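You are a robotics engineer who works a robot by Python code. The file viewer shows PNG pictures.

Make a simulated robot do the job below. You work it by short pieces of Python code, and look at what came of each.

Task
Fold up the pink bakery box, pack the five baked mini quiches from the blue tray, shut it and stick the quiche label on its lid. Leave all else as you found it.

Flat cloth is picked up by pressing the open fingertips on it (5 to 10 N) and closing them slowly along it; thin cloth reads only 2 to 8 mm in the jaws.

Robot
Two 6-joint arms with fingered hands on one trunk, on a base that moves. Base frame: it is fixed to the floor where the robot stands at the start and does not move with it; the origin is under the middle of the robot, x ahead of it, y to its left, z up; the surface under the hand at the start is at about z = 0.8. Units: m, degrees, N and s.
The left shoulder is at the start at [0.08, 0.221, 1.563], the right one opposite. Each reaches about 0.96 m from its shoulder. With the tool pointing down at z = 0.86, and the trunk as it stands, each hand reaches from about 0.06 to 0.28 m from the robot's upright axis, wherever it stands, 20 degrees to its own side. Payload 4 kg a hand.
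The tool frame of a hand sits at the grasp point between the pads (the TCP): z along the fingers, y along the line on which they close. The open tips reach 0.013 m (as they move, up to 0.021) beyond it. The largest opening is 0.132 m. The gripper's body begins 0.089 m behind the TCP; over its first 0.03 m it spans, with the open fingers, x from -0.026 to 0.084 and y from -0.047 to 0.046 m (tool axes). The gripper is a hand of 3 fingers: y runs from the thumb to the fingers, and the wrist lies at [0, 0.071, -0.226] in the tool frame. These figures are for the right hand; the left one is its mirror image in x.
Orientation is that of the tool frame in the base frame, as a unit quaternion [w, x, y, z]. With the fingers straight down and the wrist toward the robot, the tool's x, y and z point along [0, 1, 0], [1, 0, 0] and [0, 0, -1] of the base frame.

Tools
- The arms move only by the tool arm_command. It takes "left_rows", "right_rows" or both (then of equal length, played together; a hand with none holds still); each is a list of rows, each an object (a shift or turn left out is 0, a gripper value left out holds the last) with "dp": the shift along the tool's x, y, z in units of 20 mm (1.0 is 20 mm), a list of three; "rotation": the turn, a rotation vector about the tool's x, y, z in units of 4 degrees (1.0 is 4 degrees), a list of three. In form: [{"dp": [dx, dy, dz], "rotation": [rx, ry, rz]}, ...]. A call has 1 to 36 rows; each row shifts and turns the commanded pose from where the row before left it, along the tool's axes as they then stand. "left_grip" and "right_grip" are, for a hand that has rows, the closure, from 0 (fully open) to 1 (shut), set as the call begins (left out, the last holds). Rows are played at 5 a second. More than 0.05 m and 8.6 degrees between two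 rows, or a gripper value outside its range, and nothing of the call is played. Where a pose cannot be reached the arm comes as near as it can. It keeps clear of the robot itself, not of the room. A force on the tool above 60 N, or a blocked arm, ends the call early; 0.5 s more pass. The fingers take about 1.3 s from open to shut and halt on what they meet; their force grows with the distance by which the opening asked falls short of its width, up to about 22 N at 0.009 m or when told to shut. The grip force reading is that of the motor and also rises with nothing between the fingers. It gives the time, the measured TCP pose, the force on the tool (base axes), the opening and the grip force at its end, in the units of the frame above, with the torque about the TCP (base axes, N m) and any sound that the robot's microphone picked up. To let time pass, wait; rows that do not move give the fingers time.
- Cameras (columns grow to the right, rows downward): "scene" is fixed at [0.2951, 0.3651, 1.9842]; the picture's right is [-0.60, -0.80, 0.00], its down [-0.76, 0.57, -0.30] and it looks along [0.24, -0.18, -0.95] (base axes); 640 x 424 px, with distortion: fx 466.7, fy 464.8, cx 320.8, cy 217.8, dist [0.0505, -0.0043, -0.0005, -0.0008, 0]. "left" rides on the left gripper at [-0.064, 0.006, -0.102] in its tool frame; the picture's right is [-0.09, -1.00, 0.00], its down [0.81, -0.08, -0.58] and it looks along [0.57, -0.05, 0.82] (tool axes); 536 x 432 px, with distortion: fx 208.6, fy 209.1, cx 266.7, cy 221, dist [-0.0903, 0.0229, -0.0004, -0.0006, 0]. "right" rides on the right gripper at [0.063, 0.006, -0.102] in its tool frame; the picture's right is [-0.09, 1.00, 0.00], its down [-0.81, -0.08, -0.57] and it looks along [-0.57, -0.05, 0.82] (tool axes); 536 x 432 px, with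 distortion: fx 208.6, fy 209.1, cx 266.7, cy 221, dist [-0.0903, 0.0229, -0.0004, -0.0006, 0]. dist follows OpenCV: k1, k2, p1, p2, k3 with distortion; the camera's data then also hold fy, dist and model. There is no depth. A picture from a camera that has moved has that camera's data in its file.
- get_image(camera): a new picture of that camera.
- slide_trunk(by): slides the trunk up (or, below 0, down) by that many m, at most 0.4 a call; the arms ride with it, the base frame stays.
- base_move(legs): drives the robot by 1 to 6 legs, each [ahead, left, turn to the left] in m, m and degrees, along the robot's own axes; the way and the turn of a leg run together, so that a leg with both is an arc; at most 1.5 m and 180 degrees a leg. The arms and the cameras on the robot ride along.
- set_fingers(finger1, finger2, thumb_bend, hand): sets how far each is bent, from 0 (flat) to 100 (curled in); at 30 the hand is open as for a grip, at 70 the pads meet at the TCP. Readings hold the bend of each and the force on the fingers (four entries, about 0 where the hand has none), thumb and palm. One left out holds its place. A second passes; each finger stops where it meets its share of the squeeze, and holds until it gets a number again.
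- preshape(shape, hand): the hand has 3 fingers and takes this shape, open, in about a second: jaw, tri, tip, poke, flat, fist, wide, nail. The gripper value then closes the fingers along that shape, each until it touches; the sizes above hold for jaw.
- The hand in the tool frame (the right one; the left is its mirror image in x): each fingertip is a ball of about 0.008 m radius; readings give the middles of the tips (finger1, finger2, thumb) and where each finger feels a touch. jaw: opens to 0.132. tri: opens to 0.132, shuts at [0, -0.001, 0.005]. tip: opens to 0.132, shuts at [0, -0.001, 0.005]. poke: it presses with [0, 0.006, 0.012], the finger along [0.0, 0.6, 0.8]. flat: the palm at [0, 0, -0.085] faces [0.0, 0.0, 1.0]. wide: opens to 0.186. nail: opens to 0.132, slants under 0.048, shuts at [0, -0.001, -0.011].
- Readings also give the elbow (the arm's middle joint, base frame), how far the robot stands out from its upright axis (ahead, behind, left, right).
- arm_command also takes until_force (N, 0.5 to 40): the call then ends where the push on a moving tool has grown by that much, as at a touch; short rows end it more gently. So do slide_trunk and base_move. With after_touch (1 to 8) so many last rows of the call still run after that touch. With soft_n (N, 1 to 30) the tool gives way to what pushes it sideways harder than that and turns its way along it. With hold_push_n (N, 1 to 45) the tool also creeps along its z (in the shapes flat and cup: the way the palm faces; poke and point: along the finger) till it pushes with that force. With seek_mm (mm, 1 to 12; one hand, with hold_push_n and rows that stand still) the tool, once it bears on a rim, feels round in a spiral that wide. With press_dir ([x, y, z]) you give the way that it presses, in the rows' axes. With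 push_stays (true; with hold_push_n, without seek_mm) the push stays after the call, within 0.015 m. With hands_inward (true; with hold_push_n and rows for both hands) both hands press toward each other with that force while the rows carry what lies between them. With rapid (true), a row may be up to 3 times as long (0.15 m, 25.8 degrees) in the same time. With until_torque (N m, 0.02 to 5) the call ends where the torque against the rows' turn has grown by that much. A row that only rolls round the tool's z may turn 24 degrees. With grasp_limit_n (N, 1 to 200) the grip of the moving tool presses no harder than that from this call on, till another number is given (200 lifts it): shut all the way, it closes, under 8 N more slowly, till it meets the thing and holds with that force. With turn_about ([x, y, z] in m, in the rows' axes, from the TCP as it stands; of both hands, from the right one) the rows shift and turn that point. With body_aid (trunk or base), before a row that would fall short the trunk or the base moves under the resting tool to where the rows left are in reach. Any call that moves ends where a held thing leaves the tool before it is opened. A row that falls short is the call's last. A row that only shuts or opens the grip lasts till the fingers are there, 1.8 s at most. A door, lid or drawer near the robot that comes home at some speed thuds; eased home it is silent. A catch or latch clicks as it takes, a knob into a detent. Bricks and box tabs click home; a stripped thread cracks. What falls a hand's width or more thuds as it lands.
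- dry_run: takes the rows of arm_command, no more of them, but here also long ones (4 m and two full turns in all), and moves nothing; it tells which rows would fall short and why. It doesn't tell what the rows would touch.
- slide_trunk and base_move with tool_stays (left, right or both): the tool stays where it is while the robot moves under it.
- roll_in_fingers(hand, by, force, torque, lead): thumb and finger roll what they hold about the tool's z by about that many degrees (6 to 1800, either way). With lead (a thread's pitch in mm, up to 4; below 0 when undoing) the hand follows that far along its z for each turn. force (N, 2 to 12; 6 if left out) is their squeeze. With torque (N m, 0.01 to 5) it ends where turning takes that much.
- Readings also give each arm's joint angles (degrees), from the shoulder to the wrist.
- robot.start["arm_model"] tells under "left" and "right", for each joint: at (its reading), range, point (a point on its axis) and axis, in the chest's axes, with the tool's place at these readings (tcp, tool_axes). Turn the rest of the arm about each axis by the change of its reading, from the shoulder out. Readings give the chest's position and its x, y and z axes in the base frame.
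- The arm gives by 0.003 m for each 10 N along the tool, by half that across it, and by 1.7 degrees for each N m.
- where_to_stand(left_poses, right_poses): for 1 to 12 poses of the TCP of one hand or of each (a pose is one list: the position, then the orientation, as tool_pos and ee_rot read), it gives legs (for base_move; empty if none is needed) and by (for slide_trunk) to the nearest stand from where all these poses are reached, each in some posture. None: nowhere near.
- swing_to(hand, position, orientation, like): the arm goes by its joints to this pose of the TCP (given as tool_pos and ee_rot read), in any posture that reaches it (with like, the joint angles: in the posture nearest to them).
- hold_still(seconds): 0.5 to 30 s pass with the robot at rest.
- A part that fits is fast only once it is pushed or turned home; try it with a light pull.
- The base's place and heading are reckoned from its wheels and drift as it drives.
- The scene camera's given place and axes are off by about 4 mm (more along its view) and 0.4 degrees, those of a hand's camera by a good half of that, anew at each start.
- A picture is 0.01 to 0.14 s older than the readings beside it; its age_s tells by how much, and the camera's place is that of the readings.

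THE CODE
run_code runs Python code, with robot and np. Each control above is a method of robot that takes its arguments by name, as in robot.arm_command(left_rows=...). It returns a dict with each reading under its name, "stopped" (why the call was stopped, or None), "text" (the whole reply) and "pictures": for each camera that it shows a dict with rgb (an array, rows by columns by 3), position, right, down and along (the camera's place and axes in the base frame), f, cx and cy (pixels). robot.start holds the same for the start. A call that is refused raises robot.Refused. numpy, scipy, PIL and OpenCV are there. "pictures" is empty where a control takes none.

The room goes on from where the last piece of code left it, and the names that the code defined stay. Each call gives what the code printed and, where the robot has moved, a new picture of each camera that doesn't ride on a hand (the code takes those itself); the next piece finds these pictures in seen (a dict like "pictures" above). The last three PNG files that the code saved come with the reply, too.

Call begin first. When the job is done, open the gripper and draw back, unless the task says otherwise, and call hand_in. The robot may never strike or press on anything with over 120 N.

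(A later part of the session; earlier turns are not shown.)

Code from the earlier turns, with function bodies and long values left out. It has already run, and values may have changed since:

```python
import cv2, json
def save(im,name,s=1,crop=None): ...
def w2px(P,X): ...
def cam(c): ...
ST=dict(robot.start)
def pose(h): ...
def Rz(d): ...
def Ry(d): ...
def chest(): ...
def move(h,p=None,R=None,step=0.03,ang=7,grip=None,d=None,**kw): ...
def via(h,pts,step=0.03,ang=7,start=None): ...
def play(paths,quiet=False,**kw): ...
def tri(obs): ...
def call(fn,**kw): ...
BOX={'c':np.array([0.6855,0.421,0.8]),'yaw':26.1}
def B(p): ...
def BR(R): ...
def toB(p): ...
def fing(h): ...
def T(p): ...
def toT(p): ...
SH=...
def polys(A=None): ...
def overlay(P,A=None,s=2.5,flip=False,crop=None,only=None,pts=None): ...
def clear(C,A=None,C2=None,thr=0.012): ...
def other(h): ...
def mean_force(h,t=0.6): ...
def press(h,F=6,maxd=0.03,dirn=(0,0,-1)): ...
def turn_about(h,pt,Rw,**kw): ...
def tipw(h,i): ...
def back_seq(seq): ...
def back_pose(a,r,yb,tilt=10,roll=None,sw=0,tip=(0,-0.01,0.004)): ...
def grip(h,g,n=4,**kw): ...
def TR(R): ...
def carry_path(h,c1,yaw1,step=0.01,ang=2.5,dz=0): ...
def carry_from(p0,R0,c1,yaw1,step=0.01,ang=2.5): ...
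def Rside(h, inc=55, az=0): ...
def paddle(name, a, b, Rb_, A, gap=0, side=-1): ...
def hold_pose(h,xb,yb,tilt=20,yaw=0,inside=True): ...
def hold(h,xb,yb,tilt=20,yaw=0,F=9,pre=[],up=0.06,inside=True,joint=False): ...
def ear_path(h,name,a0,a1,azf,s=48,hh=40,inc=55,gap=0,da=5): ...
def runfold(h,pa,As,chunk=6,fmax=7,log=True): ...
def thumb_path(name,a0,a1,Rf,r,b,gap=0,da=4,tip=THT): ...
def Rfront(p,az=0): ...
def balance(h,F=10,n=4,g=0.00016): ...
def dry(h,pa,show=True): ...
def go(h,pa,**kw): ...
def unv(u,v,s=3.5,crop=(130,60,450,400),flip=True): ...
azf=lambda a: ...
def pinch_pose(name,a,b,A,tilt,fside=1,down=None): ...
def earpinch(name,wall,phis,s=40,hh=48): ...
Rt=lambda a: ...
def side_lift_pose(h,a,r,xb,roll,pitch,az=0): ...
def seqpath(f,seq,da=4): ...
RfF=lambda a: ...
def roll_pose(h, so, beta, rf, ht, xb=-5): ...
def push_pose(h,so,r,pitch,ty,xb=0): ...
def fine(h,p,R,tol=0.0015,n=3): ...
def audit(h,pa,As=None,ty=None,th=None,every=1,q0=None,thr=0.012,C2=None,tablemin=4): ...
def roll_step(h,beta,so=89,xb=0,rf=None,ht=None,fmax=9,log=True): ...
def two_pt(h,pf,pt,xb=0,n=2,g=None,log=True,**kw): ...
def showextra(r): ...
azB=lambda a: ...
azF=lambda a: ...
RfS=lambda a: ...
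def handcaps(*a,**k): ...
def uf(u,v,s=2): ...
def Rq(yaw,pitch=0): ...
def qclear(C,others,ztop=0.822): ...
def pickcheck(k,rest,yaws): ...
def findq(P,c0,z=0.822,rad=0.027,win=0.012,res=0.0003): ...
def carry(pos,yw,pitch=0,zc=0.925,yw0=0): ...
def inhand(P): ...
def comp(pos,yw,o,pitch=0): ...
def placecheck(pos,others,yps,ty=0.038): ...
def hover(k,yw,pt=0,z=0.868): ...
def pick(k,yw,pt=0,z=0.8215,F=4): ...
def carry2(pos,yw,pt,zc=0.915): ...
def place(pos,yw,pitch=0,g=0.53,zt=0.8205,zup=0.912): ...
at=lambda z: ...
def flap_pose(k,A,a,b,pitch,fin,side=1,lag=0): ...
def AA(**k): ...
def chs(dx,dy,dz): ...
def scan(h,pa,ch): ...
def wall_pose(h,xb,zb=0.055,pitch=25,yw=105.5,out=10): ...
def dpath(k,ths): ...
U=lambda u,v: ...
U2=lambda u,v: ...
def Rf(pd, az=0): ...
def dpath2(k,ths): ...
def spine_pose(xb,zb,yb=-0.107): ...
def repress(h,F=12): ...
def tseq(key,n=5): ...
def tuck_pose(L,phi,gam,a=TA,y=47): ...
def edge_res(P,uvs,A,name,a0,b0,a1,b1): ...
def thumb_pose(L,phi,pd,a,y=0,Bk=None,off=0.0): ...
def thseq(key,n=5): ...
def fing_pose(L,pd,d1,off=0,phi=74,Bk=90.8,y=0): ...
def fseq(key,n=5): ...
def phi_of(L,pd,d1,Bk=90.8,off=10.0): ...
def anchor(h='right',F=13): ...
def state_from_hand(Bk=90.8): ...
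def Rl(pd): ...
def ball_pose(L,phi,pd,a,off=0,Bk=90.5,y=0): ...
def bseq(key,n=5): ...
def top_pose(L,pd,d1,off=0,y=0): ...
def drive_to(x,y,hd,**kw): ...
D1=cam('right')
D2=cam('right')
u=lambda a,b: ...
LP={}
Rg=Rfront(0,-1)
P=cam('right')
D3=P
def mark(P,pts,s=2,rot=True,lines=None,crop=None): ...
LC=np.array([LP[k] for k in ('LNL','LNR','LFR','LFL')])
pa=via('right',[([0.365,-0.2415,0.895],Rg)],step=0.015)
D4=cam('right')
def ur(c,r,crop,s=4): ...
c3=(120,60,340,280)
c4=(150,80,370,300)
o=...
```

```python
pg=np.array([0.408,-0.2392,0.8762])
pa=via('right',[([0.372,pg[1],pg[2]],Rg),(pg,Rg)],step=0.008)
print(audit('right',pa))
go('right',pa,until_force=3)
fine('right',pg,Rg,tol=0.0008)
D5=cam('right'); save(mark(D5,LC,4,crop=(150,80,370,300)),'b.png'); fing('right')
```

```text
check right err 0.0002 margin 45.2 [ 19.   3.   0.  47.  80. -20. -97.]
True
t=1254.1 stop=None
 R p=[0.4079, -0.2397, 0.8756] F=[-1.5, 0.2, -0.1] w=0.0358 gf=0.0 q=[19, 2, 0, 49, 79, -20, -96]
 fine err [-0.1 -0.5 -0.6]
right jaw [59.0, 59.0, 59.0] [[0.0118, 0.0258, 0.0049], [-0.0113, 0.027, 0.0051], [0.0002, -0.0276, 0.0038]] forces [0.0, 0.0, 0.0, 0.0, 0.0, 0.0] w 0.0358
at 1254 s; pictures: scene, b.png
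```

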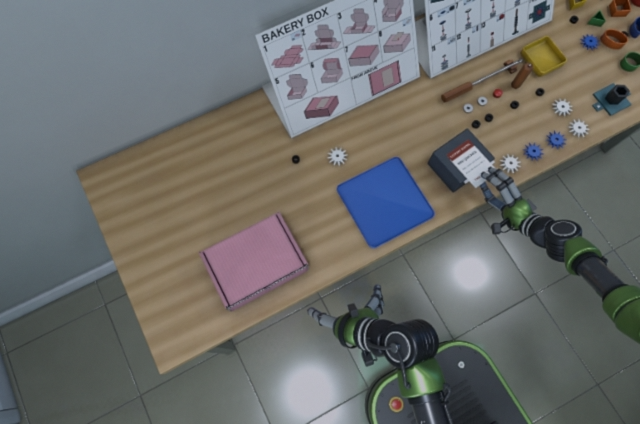

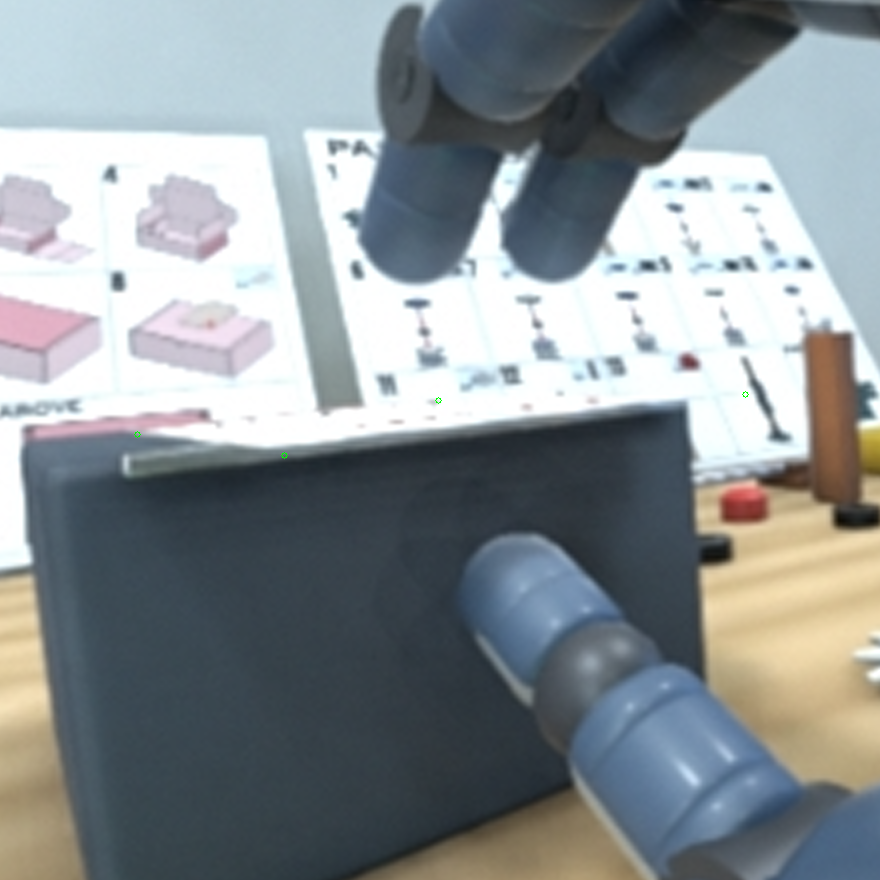

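```python
grip('right',0.88,3); grip('right',0.94,3); grip('right',1.0,6)
D6=cam('right'); save(mark(D6,LC,4,crop=(150,80,370,300)),'b.png')
S=cam('scene'); save(S['rgb'],'s.png',5,crop=(410,110,560,240))
```

```text
t=1255.6 stop=None
 R p=[0.4079, -0.24, 0.8757] F=[0.1, -0.9, 0.4] w=0.0158 gf=0.0 q=[19, 2, 0, 49, 79, -20, -96]
right jaw [65.0, 66.0, 65.0] [[0.0125, 0.0155, 0.0049], [-0.0126, 0.0153, 0.0057], [0.0003, -0.0166, 0.0043]] forces [0.0, 0.0, 0.0, 0.0, 0.1, 0.0] w 0.0158
t=1257.5 stop=None
 R p=[0.4079, -0.24, 0.8757] F=[-0.1, -0.2, 1.2] w=0.0091 gf=0.1 q=[19, 2, 0, 49, 79, -20, -96]
right jaw [67.0, 67.0, 67.0] [[0.012, 0.013, 0.0063], [-0.0122, 0.0126, 0.0045], [0.0002, -0.0145, 0.0037]] forces [0.0, 0.1, 0.0, 0.0, 0.0, 0.0] w 0.0091
t=1259.0 stop=None
 R p=[0.4079, -0.24, 0.876] F=[1.0, 0.5, 0.9] w=0.0001 gf=22.3 q=[19, 2, 0, 49, 79, -20, -96]
right jaw [71.0, 71.0, 72.0] [[0.0121, 0.005, 0.0056], [-0.0121, 0.0058, 0.0042], [-0.0002, -0.0067, 0.0034]] forces [11.1, 9.5, 0.0, 0.1, 20.2, 0.0] w 0.0001
at 1259 s; pictures: scene, b.png, s.png
```

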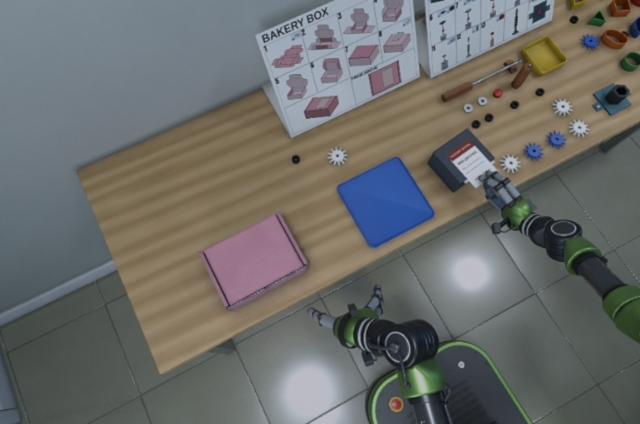

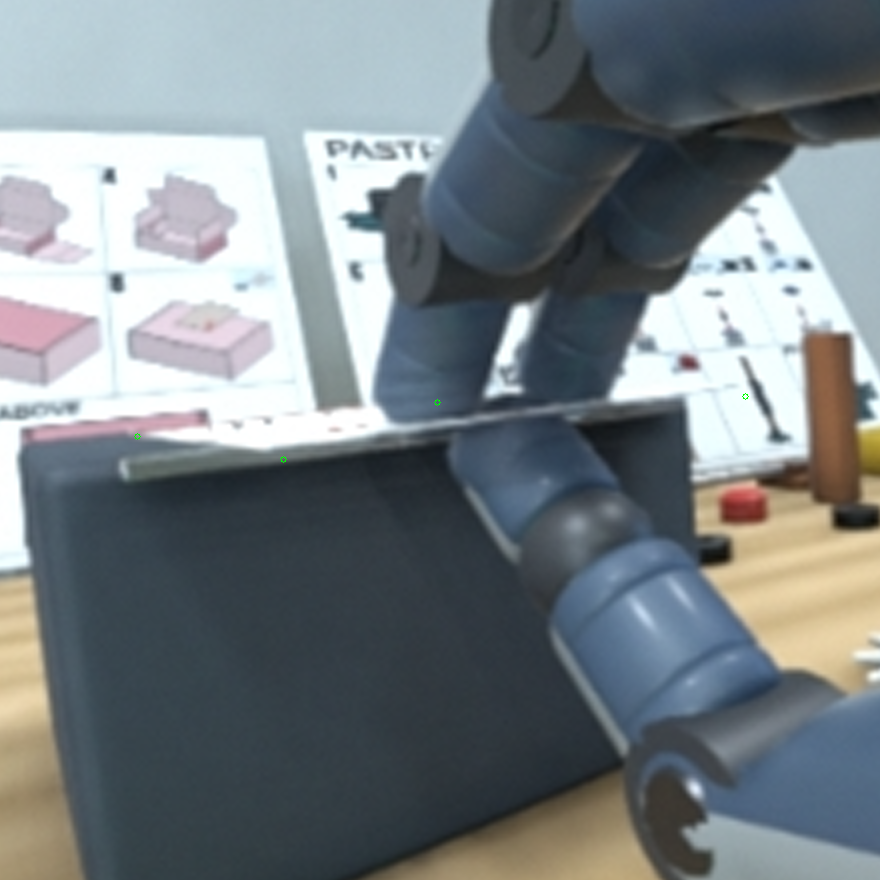

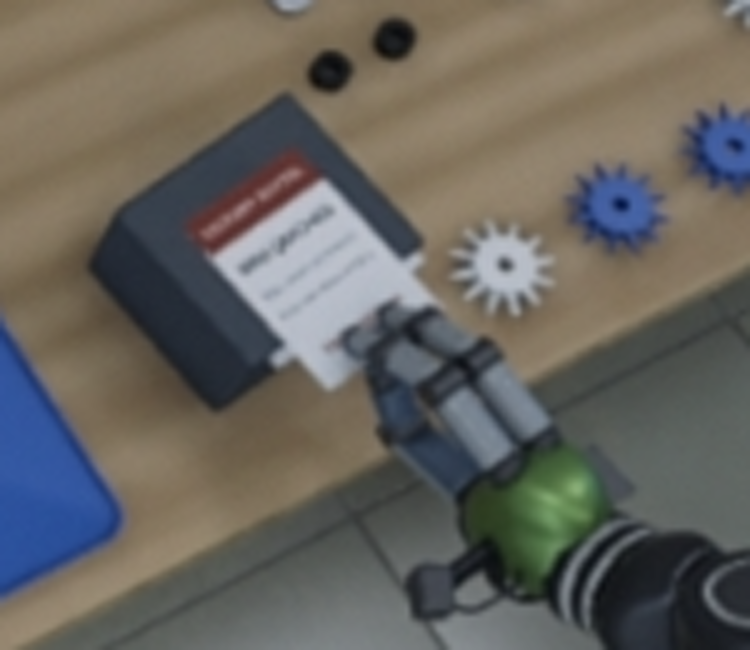

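```python
r=move('right',d=[-0.012,0,0.004],step=0.002,until_force=5)
print(mean_force('right'),ST['right_finger forces'])
D7=cam('right'); save(mark(D7,LC,4,crop=(150,80,370,300)),'b.png')
S=cam('scene'); save(S['rgb'],'s.png',5,crop=(410,110,560,240))
```

```text
t=1261.0 stop=None
 R p=[0.3949, -0.2383, 0.8798] F=[0.3, 0.7, 0.5] w=0.0001 gf=22.2 q=[20, 0, 0, 53, 75, -21, -92]
[-0.3  0.1  0.2] [10.8, 9.7, 0.1, 0.1, 20.4, 0.1]
at 1262 s; pictures: scene, b.png, s.png
```

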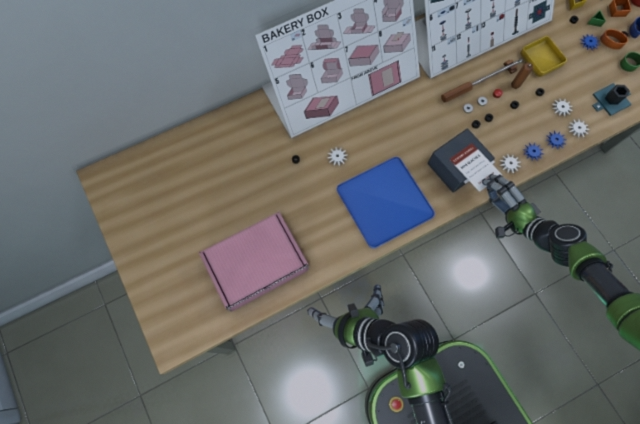

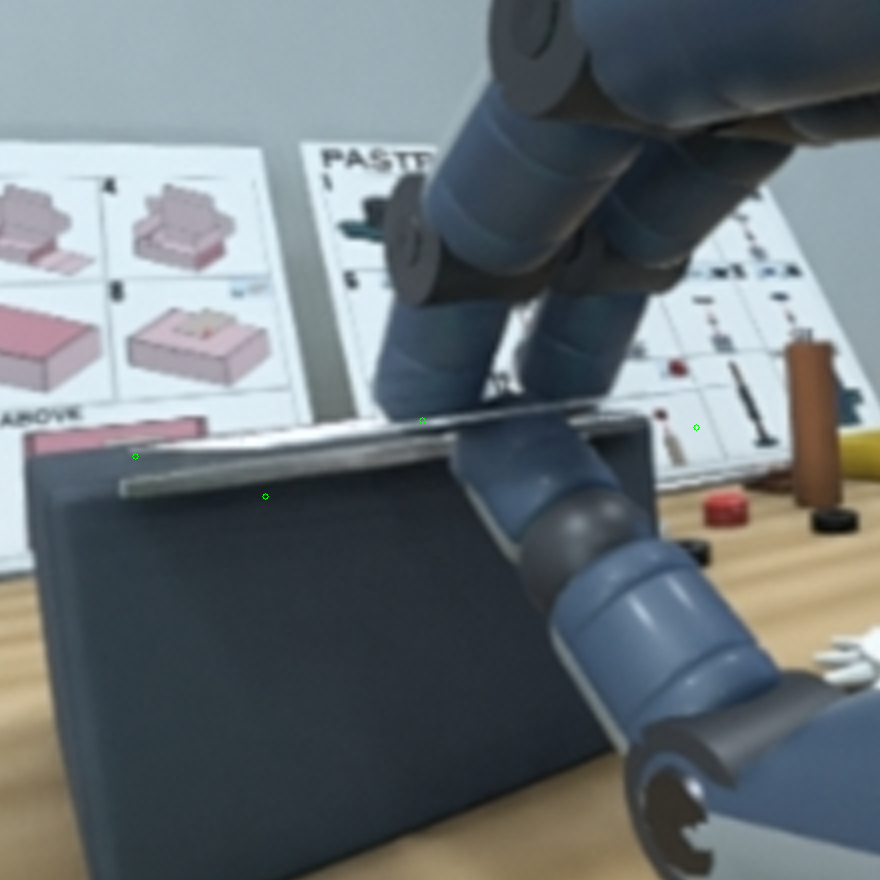

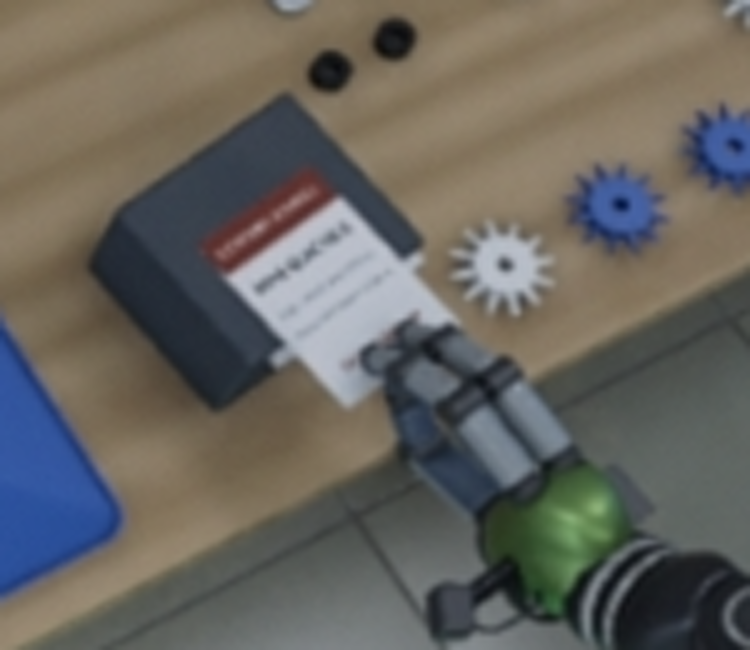

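```python
r=move('right',d=[-0.02,0,0.035],step=0.004,until_force=5)
D8=cam('right'); save(mark(D8,LC,4,crop=(150,80,370,300)),'b.png'); fing('right')
S=cam('scene'); save(S['rgb'],'s.png',5,crop=(410,110,560,240))
```

```text
t=1264.2 stop=None
 R p=[0.3744, -0.238, 0.9148] F=[0.4, -0.5, 0.0] w=0.0001 gf=22.4 q=[22, -8, 0, 68, 59, -26, -76]
right jaw [71.0, 71.0, 72.0] [[0.0121, 0.005, 0.0056], [-0.0121, 0.0058, 0.0042], [-0.0002, -0.0067, 0.0034]] forces [10.7, 9.5, 0.0, 0.0, 20.2, 0.0] w 0.0001
at 1264 s; pictures: scene, b.png, s.png
```

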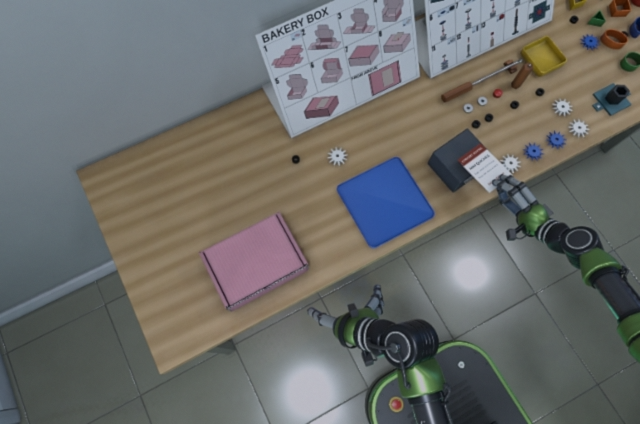

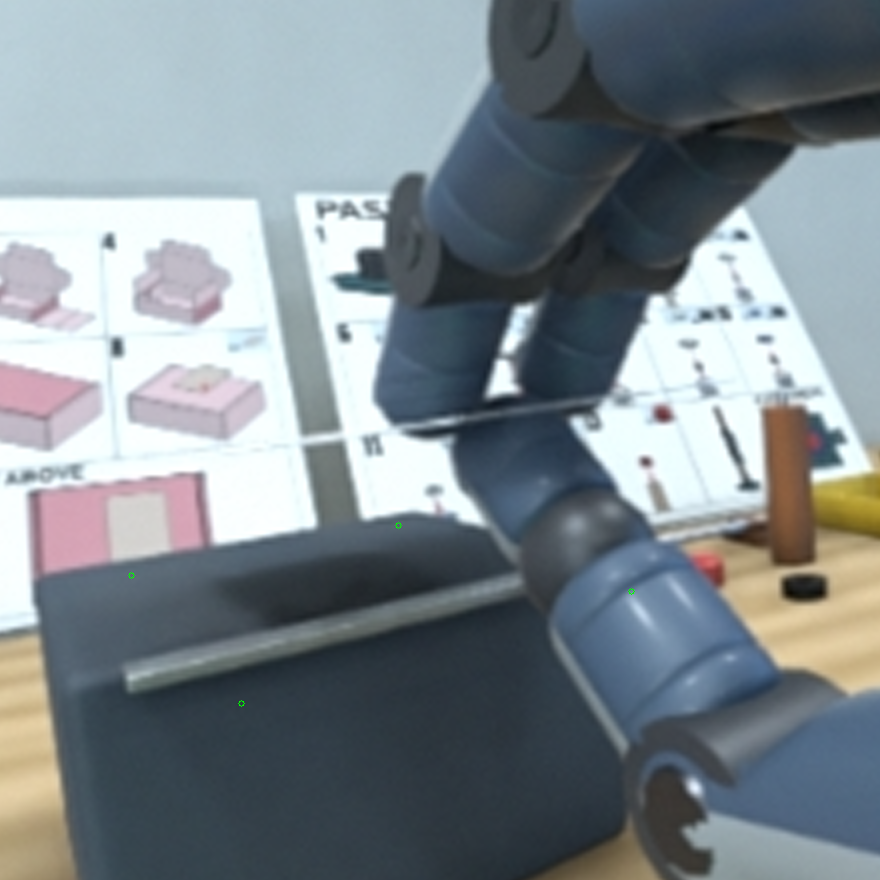

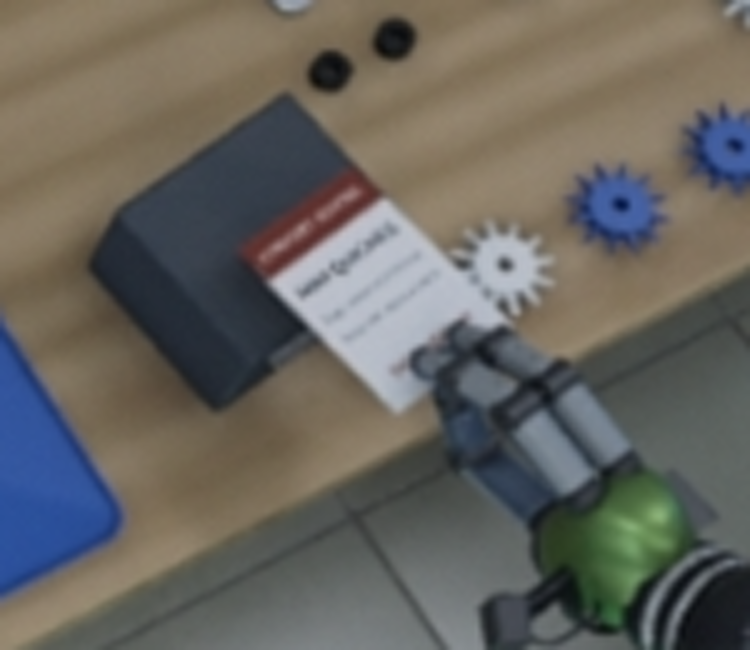

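```python
r=move('right',d=[-0.02,0.02,0.08],step=0.012)
cp,cR=chest(); bx,by,bh=ST['robot x, y, heading']
def chest_at(x,y,hd,dz=0):
    dR=Rz(hd-bh); return (np.array([x,y,0])+dR@(cp-np.array([bx,by,0]))+[0,0,dz],dR@cR)
RL=BR(Rside('left',25))
for (x,y) in ((0.03,0.422),(0.0,0.422),(0.0,0.48),(0.03,0.48),(0.03,0.36)):
  for dz in (0,-0.1):
    ch=chest_at(x,y,-7.5,dz)
    pr=[(B([-0.045,-0.02,z]).ravel(),Rf(19)) for z in (0.2,0.16,0.115)]+[(B([-0.09,-0.02,0.115]).ravel(),Rf(19))]
    pl=[(B([0.046,-0.02,z]).ravel(),RL) for z in (0.2,0.15,0.087)]+[(B([-0.046,-0.045,0.087]).ravel(),RL)]
    a=scan('right',pr,ch); b=scan('left',pl,ch)
    print(x,y,dz,None if a is None else (round(a[0]),np.round(a[1][2])),None if b is None else (round(b[0]),np.round(b[1][2])))
print(np.round(pose('left')[1],2))
```

```text
t=1266.3 stop=None
 R p=[0.3557, -0.2196, 0.9935] F=[0.4, 0.4, -0.4] w=0.0001 gf=21.9 q=[20, -18, 0, 92, 39, -34, -52]
0.03 0.422 0 (50, array([-40.,  -4.,   0.,  77., -25., -51.,  52.])) None
0.03 0.422 -0.1 (34, array([-40.,  -8.,   0.,  99., -21., -67.,  44.])) (3, array([-20.,  31.,   0.,  58., -14., -94., -70.]))
0.0 0.422 0 (51, array([-38.,  -0.,   0.,  73., -24., -50.,  49.])) None
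0.0 0.422 -0.1 (35, array([-38.,  -4.,   0.,  95., -20., -66.,  41.])) (6, array([-19.,  37.,   0.,  47., -14., -90., -70.]))
0.0 0.48 0 (51, array([-29.,  -4.,   0.,  77., -20., -47.,  39.])) None
0.0 0.48 -0.1 (35, array([-29.,  -8.,   0.,  98., -16., -64.,  32.])) (9, array([-24.,  46.,   0.,  30., -14., -83., -64.]))
0.03 0.48 0 (47, array([-31.,  -8.,   0.,  82., -21., -48.,  41.])) None
0.03 0.48 -0.1 (31, array([-31., -12.,   0., 102., -17., -64.,  34.])) (5, array([-25.,  38.,   0.,  46., -13., -91., -64.]))
0.03 0.36 0 (47, array([-48.,   2.,   0.,  71., -28., -54.,  61.])) (17, array([-15.,  32.,   0.,  39., -15., -76., -71.]))
0.03 0.36 -0.1 (32, array([-48.,  -3.,   0.,  93., -24., -70.,  52.])) (2, array([-15.,  26.,   0.,  66., -14., -96., -76.]))
[[ 0.8  -0.37  0.46]
 [-0.32 -0.93 -0.19]
 [ 0.5   0.   -0.87]]
at 1266 s; pictures: scene
```

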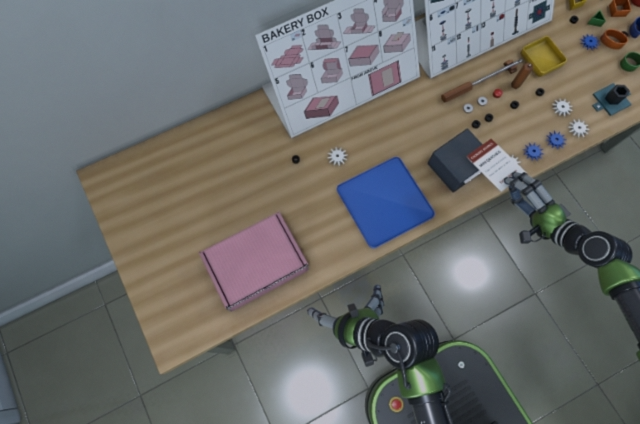

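```python
pR=B([-0.045,-0.02,0.115]).ravel()
for (x,y,dz) in ((0.03,0.38,-0.05),(0.03,0.42,-0.05)):
  ch=chest_at(x,y,-7.5,dz)
  a=scan('right',[(pR,Rf(19))],ch); CR=handcaps('right',pR,Rf(19),0.006,0.007)
  for inc,az in ((35,0),(45,0),(45,20),(35,30),(55,20)):
    RL=BR(Rside('left',inc,az))
    pl=[(B([0.046,-0.02,z]).ravel(),RL) for z in (0.2,0.15,0.087)]+[(B([-0.046,-0.045,0.087]).ravel(),RL)]
    b=scan('left',pl,ch)
    CL=handcaps('left',*pl[2],0.006,0.007)
    print(x,y,inc,az,round(a[0]),None if b is None else (round(b[0]),np.round(b[1][2])),clear(CL,C2=CR,thr=0.02))
print(clear(CR,thr=0.03))
```

```text
0.03 0.38 35 0 53 (13, array([-13.,  27.,   0.,  54.,  -5., -82., -77.])) {'Bk': ('f1tip', 14), 'lid': ('thtip', -3)}
0.03 0.38 45 0 53 (16, array([ -9.,  27.,   0.,  52.,   5., -78., -82.])) {'Bk': ('f1tip', 15), 'lid': ('thtip', -4)}
0.03 0.38 45 20 53 (15, array([-10.,  19.,   0.,  64.,   4., -80., -60.])) {'Bk': ('f1tip', 14), 'lid': ('thtip', -4), 'other': ('cam', 'f1a', 15)}
0.03 0.38 35 30 53 (7, array([-14.,  21.,   0.,  64.,  -3., -89., -45.])) {'Bk': ('f1tip', 13), 'lid': ('thtip', -3), 'other': ('cam', 'f1a', 1)}
0.03 0.38 55 20 53 (22, array([ -6.,  17.,   0.,  63.,  14., -74., -67.])) {'Bk': ('f1tip', 14), 'lid': ('tha', -5), 'other': ('cam', 'f1b', 18)}
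0.03 0.42 35 0 55 (14, array([-16.,  31.,   0.,  48.,  -5., -80., -73.])) {'Bk': ('f1tip', 14), 'lid': ('thtip', -3)}
0.03 0.42 45 0 55 (18, array([-13.,  30.,   0.,  47.,   5., -76., -78.])) {'Bk': ('f1tip', 15), 'lid': ('thtip', -4)}
0.03 0.42 45 20 55 (16, array([-14.,  22.,   0.,  60.,   4., -79., -56.])) {'Bk': ('f1tip', 14), 'lid': ('thtip', -4), 'other': ('cam', 'f1a', 15)}
0.03 0.42 35 30 55 (8, array([-19.,  24.,   0.,  59.,  -3., -87., -41.])) {'Bk': ('f1tip', 13), 'lid': ('thtip', -3), 'other': ('cam', 'f1a', 1)}
0.03 0.42 55 20 55 (24, array([-11.,  19.,   0.,  59.,  14., -72., -62.])) {'Bk': ('f1tip', 14), 'lid': ('tha', -5), 'other': ('cam', 'f1b', 18)}
{'F': ('thb', 14), 'lid': ('thb', 15), 'tk': ('thb', 15)}
at 1266 s; pictures: none, as the robot has not moved
```

```python
pl_=via('left',[(pose('left')[0]+[-0.03,0.04,0.07],None)]); pr_=via('right',[(pose('right')[0]+[-0.02,0.03,0.04],Rf(0))],step=0.012,ang=3)
assert dry('left',pl_) and dry('right',pr_)
play({'left':pl_,'right':pr_})
xy=T(np.array([-0.55,-0.345,0])).ravel(); print(xy,toT(np.array([[0.03,0.40,0.8]])))
drive_to(0.03,0.40,-7.5)
fing('right')
P=cam('right'); save(mark(P,LC,2),'b.png')
```

```text
t=1267.7 stop=None
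 L p=[0.3326, 0.2924, 1.0435] F=[0.3, 0.2, -0.5] w=0.1320 gf=0.1 q=[-9, -23, 0, 125, -39, -73, -82]
 R p=[0.3357, -0.1881, 1.0354] F=[0.2, 0.4, 0.5] w=0.0001 gf=21.7 q=[9, -25, 0, 104, 15, -30, -19]
[-0.0852  0.4313  0.8   ] [[-0.4313 -0.3579  0.    ]]
t=1270.0 stop=None
 L p=[0.5046, 0.557, 1.0461] F=[-0.3, 0.1, -0.1] w=0.1320 gf=0.1 q=[-9, -23, 0, 125, -39, -73, -82]
 R p=[0.498, 0.0749, 1.0357] F=[0.1, -0.1, 0.2] w=0.0001 gf=21.5 q=[9, -25, 0, 104, 15, -30, -19]
 base [0.0399, 0.3997, -8.4] chest [0.0384, 0.3987, 1.5652]
right jaw [71.0, 71.0, 72.0] [[0.0121, 0.005, 0.0056], [-0.0121, 0.0058, 0.0042], [-0.0002, -0.0067, 0.0034]] forces [10.5, 9.7, 0.0, 0.0, 20.0, 0.0] w 0.0001
at 1270 s; pictures: scene, b.png
```

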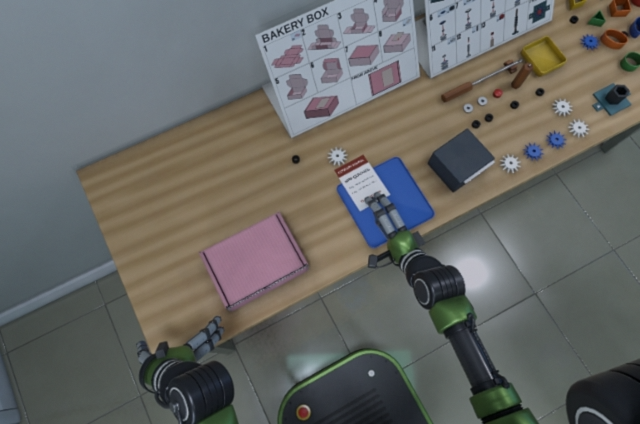

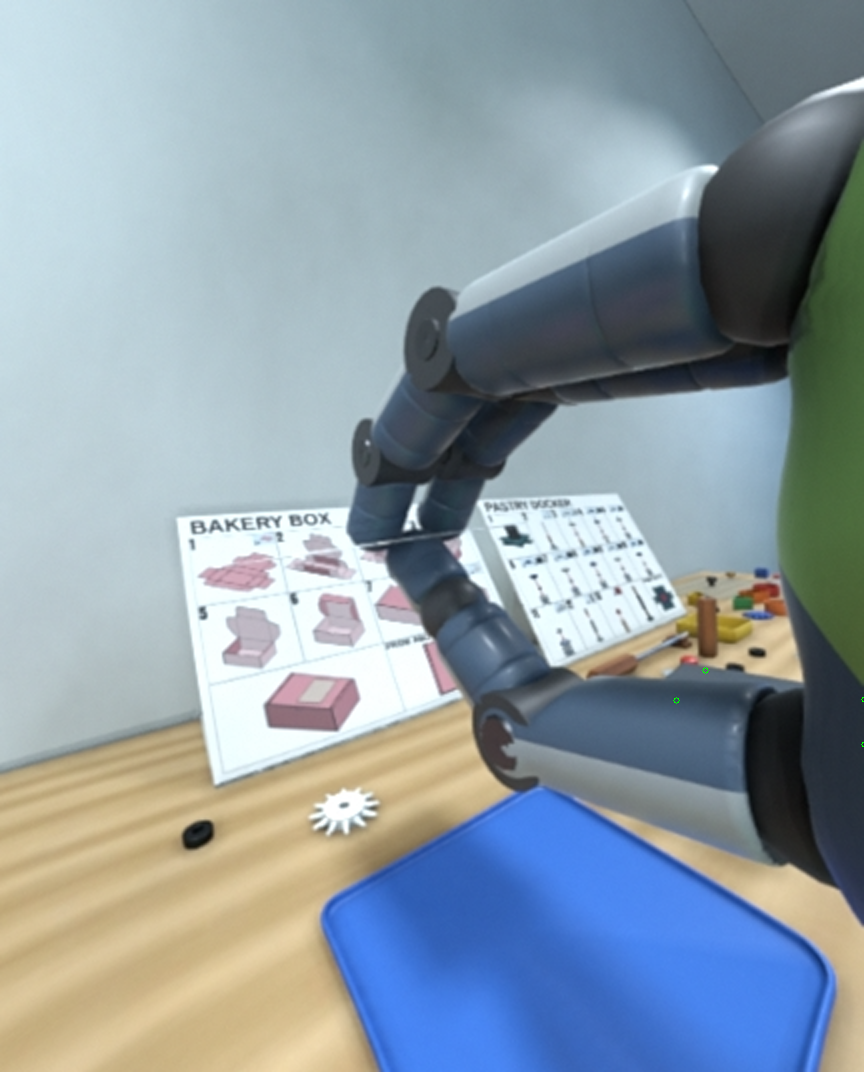

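```python
call('slide_trunk',by=-0.04)
RV=BR(Ry(-25)@Rside('left',15))
pa=via('left',[(B([-0.03,0.03,0.20]).ravel(),RV)])
print(audit('left',pa)); go('left',pa)
L1=cam('left'); save(overlay(L1,s=2.2,only=['lid','F','L','R','Bk']),'a.png'); print(list(SH))
```

```text
t=1271.2 stop=None
 L p=[0.5058, 0.5583, 1.0053] F=[-0.4, 0.6, -0.3] w=0.1320 gf=0.0 q=[-9, -23, 0, 125, -39, -73, -82]
 R p=[0.5002, 0.0787, 0.9953] F=[-0.4, 0.8, 0.1] w=0.0001 gf=21.8 q=[9, -25, 0, 104, 15, -30, -20]
 base [0.0401, 0.4001, -8.4] chest [0.0405, 0.4027, 1.5263]
check left err 0.0000 margin 20.1 [-25.   1.   0. 106. -33. -95. -65.]
True
t=1272.9 stop=None
 L p=[0.5685, 0.3918, 1.0008] F=[-0.7, 0.9, 0.7] w=0.1320 gf=0.0 q=[-25, 0, 0, 106, -33, -95, -64]
['base', 'F', 'Bk', 'lid', 'tk', 'eFL', 'eBL', 'dL', 'SL', 'pL', 'iL', 'eFR', 'eBR', 'dR', 'SR', 'pR', 'iR']
at 1273 s; pictures: scene, a.png
```

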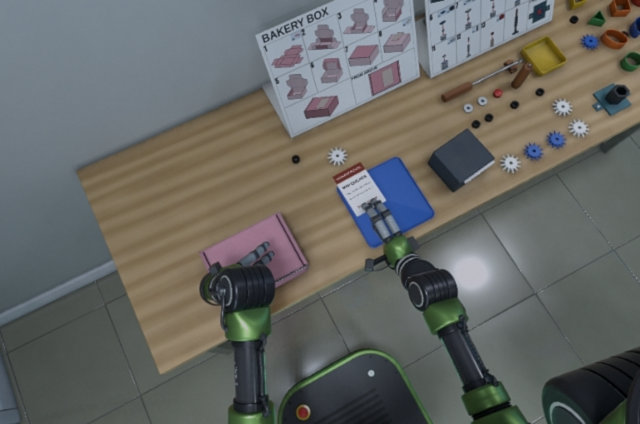

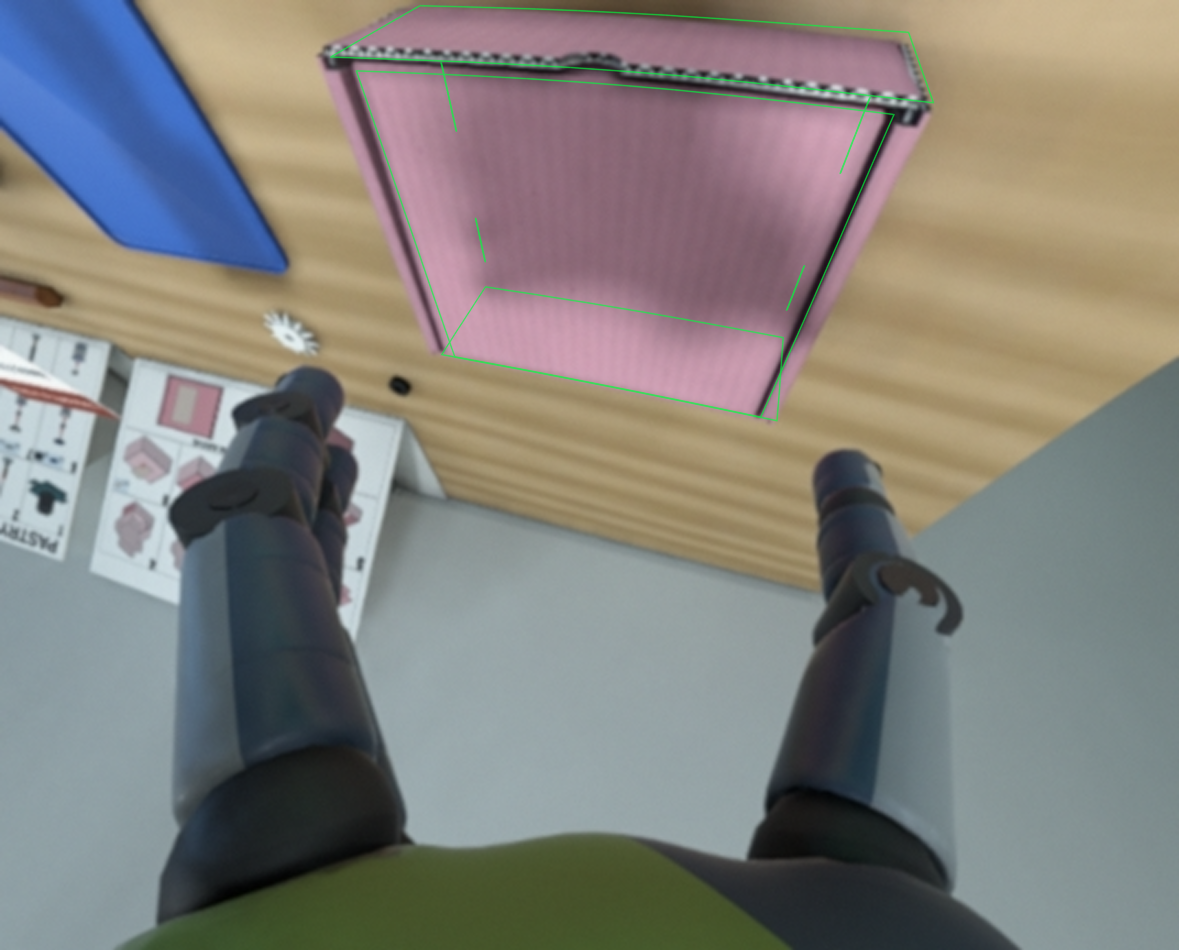

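```python
RV2=BR(Rside('left',42,0))
pa=via('left',[(B([0.0,0.13,0.20]).ravel(),RV2)])
print(audit('left',pa)); go('left',pa)
LT=np.array([[0.0385,0.0,-0.008],[-0.0375,0.0,-0.008],[-0.0375,-0.0065,0.108],[0.0385,-0.0065,0.108]])
Rp=Rf(18)
def place(h,dx=0,dy=0,R=None):
    R=Rp if R is None else R
    return B([0.059+dx,-0.021+dy,0.074+h]).ravel()-R@(LT[2]+LT[3])/2
print(toB(place(0)))
pa=via('right',[(place(0.06),Rp),(place(0.03),Rp)],step=0.015,ang=3)
print(audit('right',pa)); go('right',pa)
fine('right',place(0.03),Rp)
def labw():
    p,R=pose('right'); return p+LT@R.T
L2=cam('left'); save(overlay(L2,s=2.2,only=['lid','F'],pts=labw(),flip=True),'a.png')
R2=cam('right'); save(np.ascontiguousarray(np.rot90(overlay(R2,s=2.2,only=['lid','F'],pts=labw()))),'b.png')
```

```text
check left err 0.0000 margin 11.7 [   6.   15.    0.   88.    2. -103.  -94.]
True
t=1274.7 stop=None
 L p=[0.6086, 0.4862, 0.9982] F=[0.7, -1.0, 0.1] w=0.1320 gf=0.0 q=[6, 14, 0, 90, 2, -104, -94]
[-0.0417 -0.0215  0.1136]
check right err 0.0000 margin 40.8 [-44.  -6.   0.  91. -24. -62.  50.]
True
t=1280.0 stop=None
 R p=[0.5459, 0.3407, 0.9428] F=[0.8, -0.7, -0.7] w=0.0001 gf=21.9 q=[-44, -7, 0, 92, -24, -62, 50]
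 fine err [ 1.  -0.3 -0.1]
at 1281 s; pictures: scene, a.png, b.png
```

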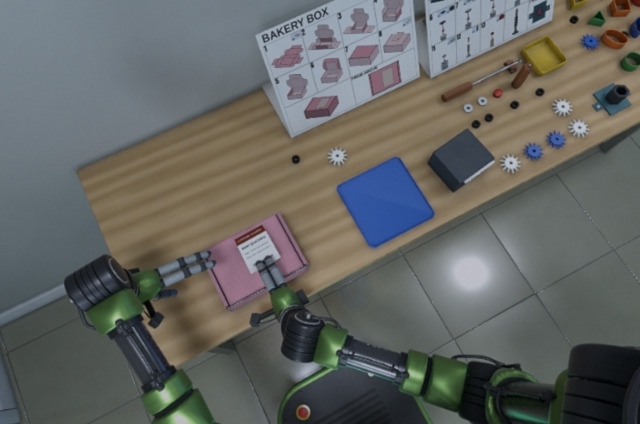

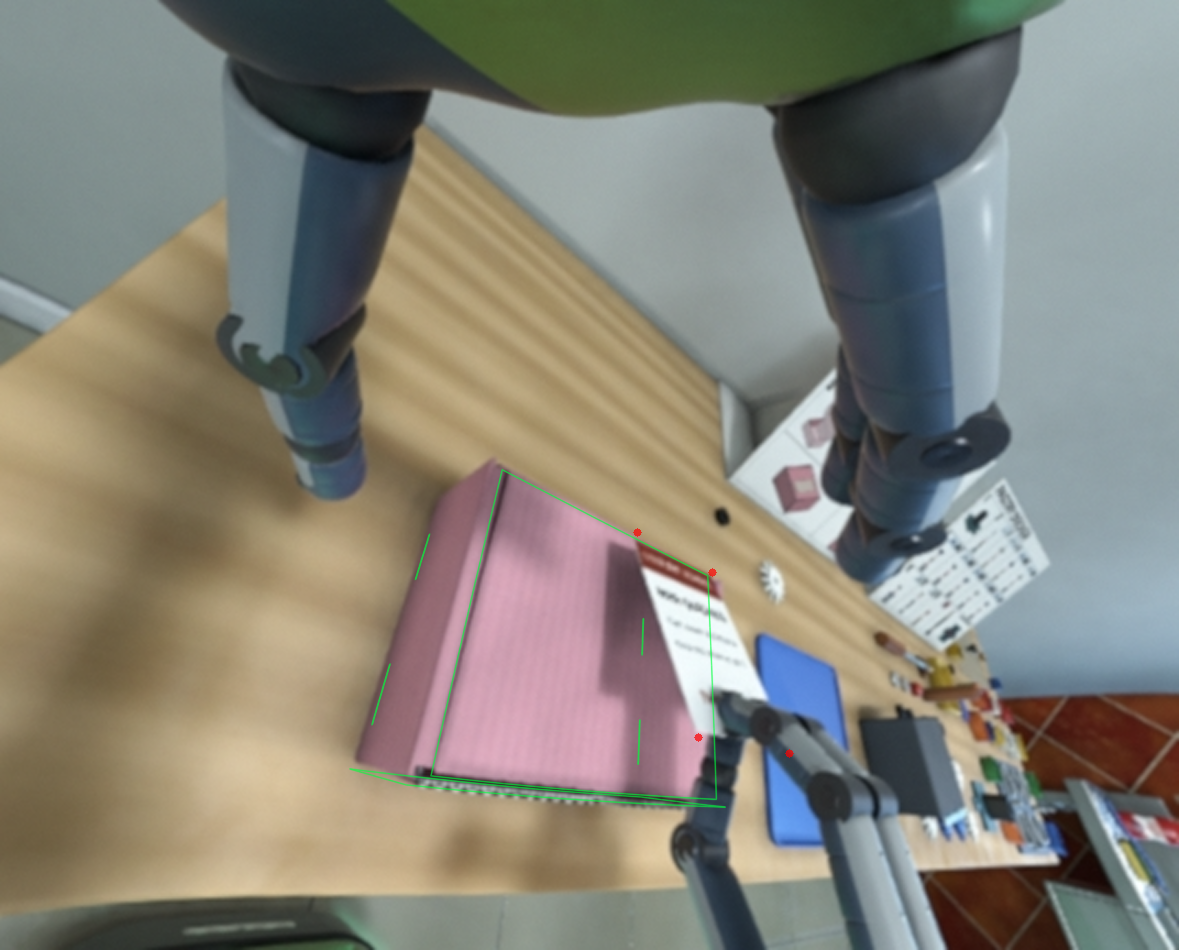

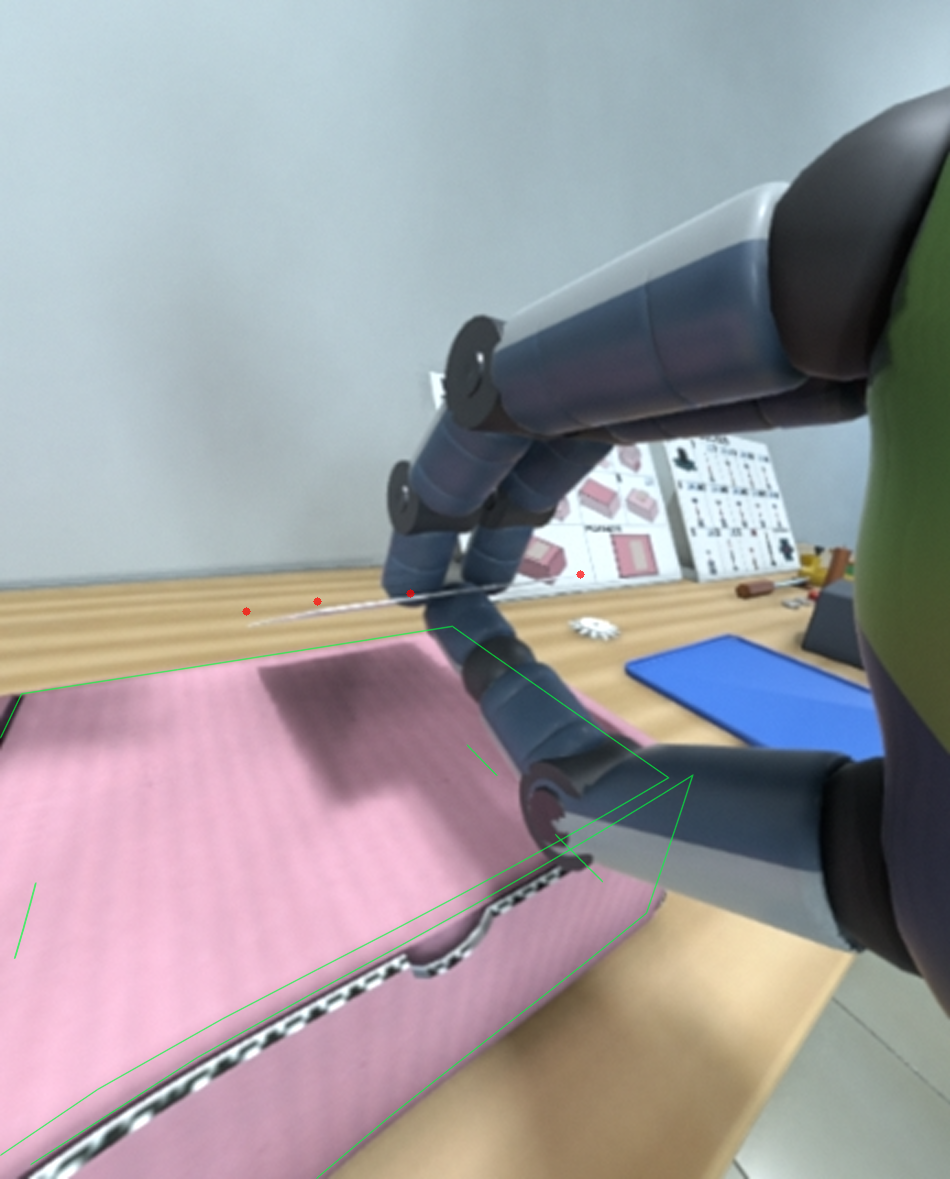

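```python
S=cam('scene'); save(S['rgb'],'s.png',7,crop=(190,195,330,325))
save(L2['rgb'][::-1,::-1],'a.png',4,crop=(150,195,380,385))
save(np.ascontiguousarray(np.rot90(R2['rgb'])),'b.png',3,crop=(0,250,330,536))
print(BOX, {k:v for k,v in polys().items() if k in('lid','F')})
```

```text
{'c': array([0.5924, 0.3571, 0.8   ]), 'yaw': -7.6376786117274635} {'F': array([[-0.077 , -0.1065,  0.001 ],
       [-0.077 , -0.1065,  0.074 ],
       [-0.077 ,  0.1065,  0.074 ],
       [-0.077 ,  0.1065,  0.001 ]]), 'lid': array([[ 0.077, -0.097,  0.074],
       [-0.073, -0.097,  0.074],
       [-0.073,  0.097,  0.074],
       [ 0.077,  0.097,  0.074]])}
at 1281 s; pictures: s.png, a.png, b.png
```

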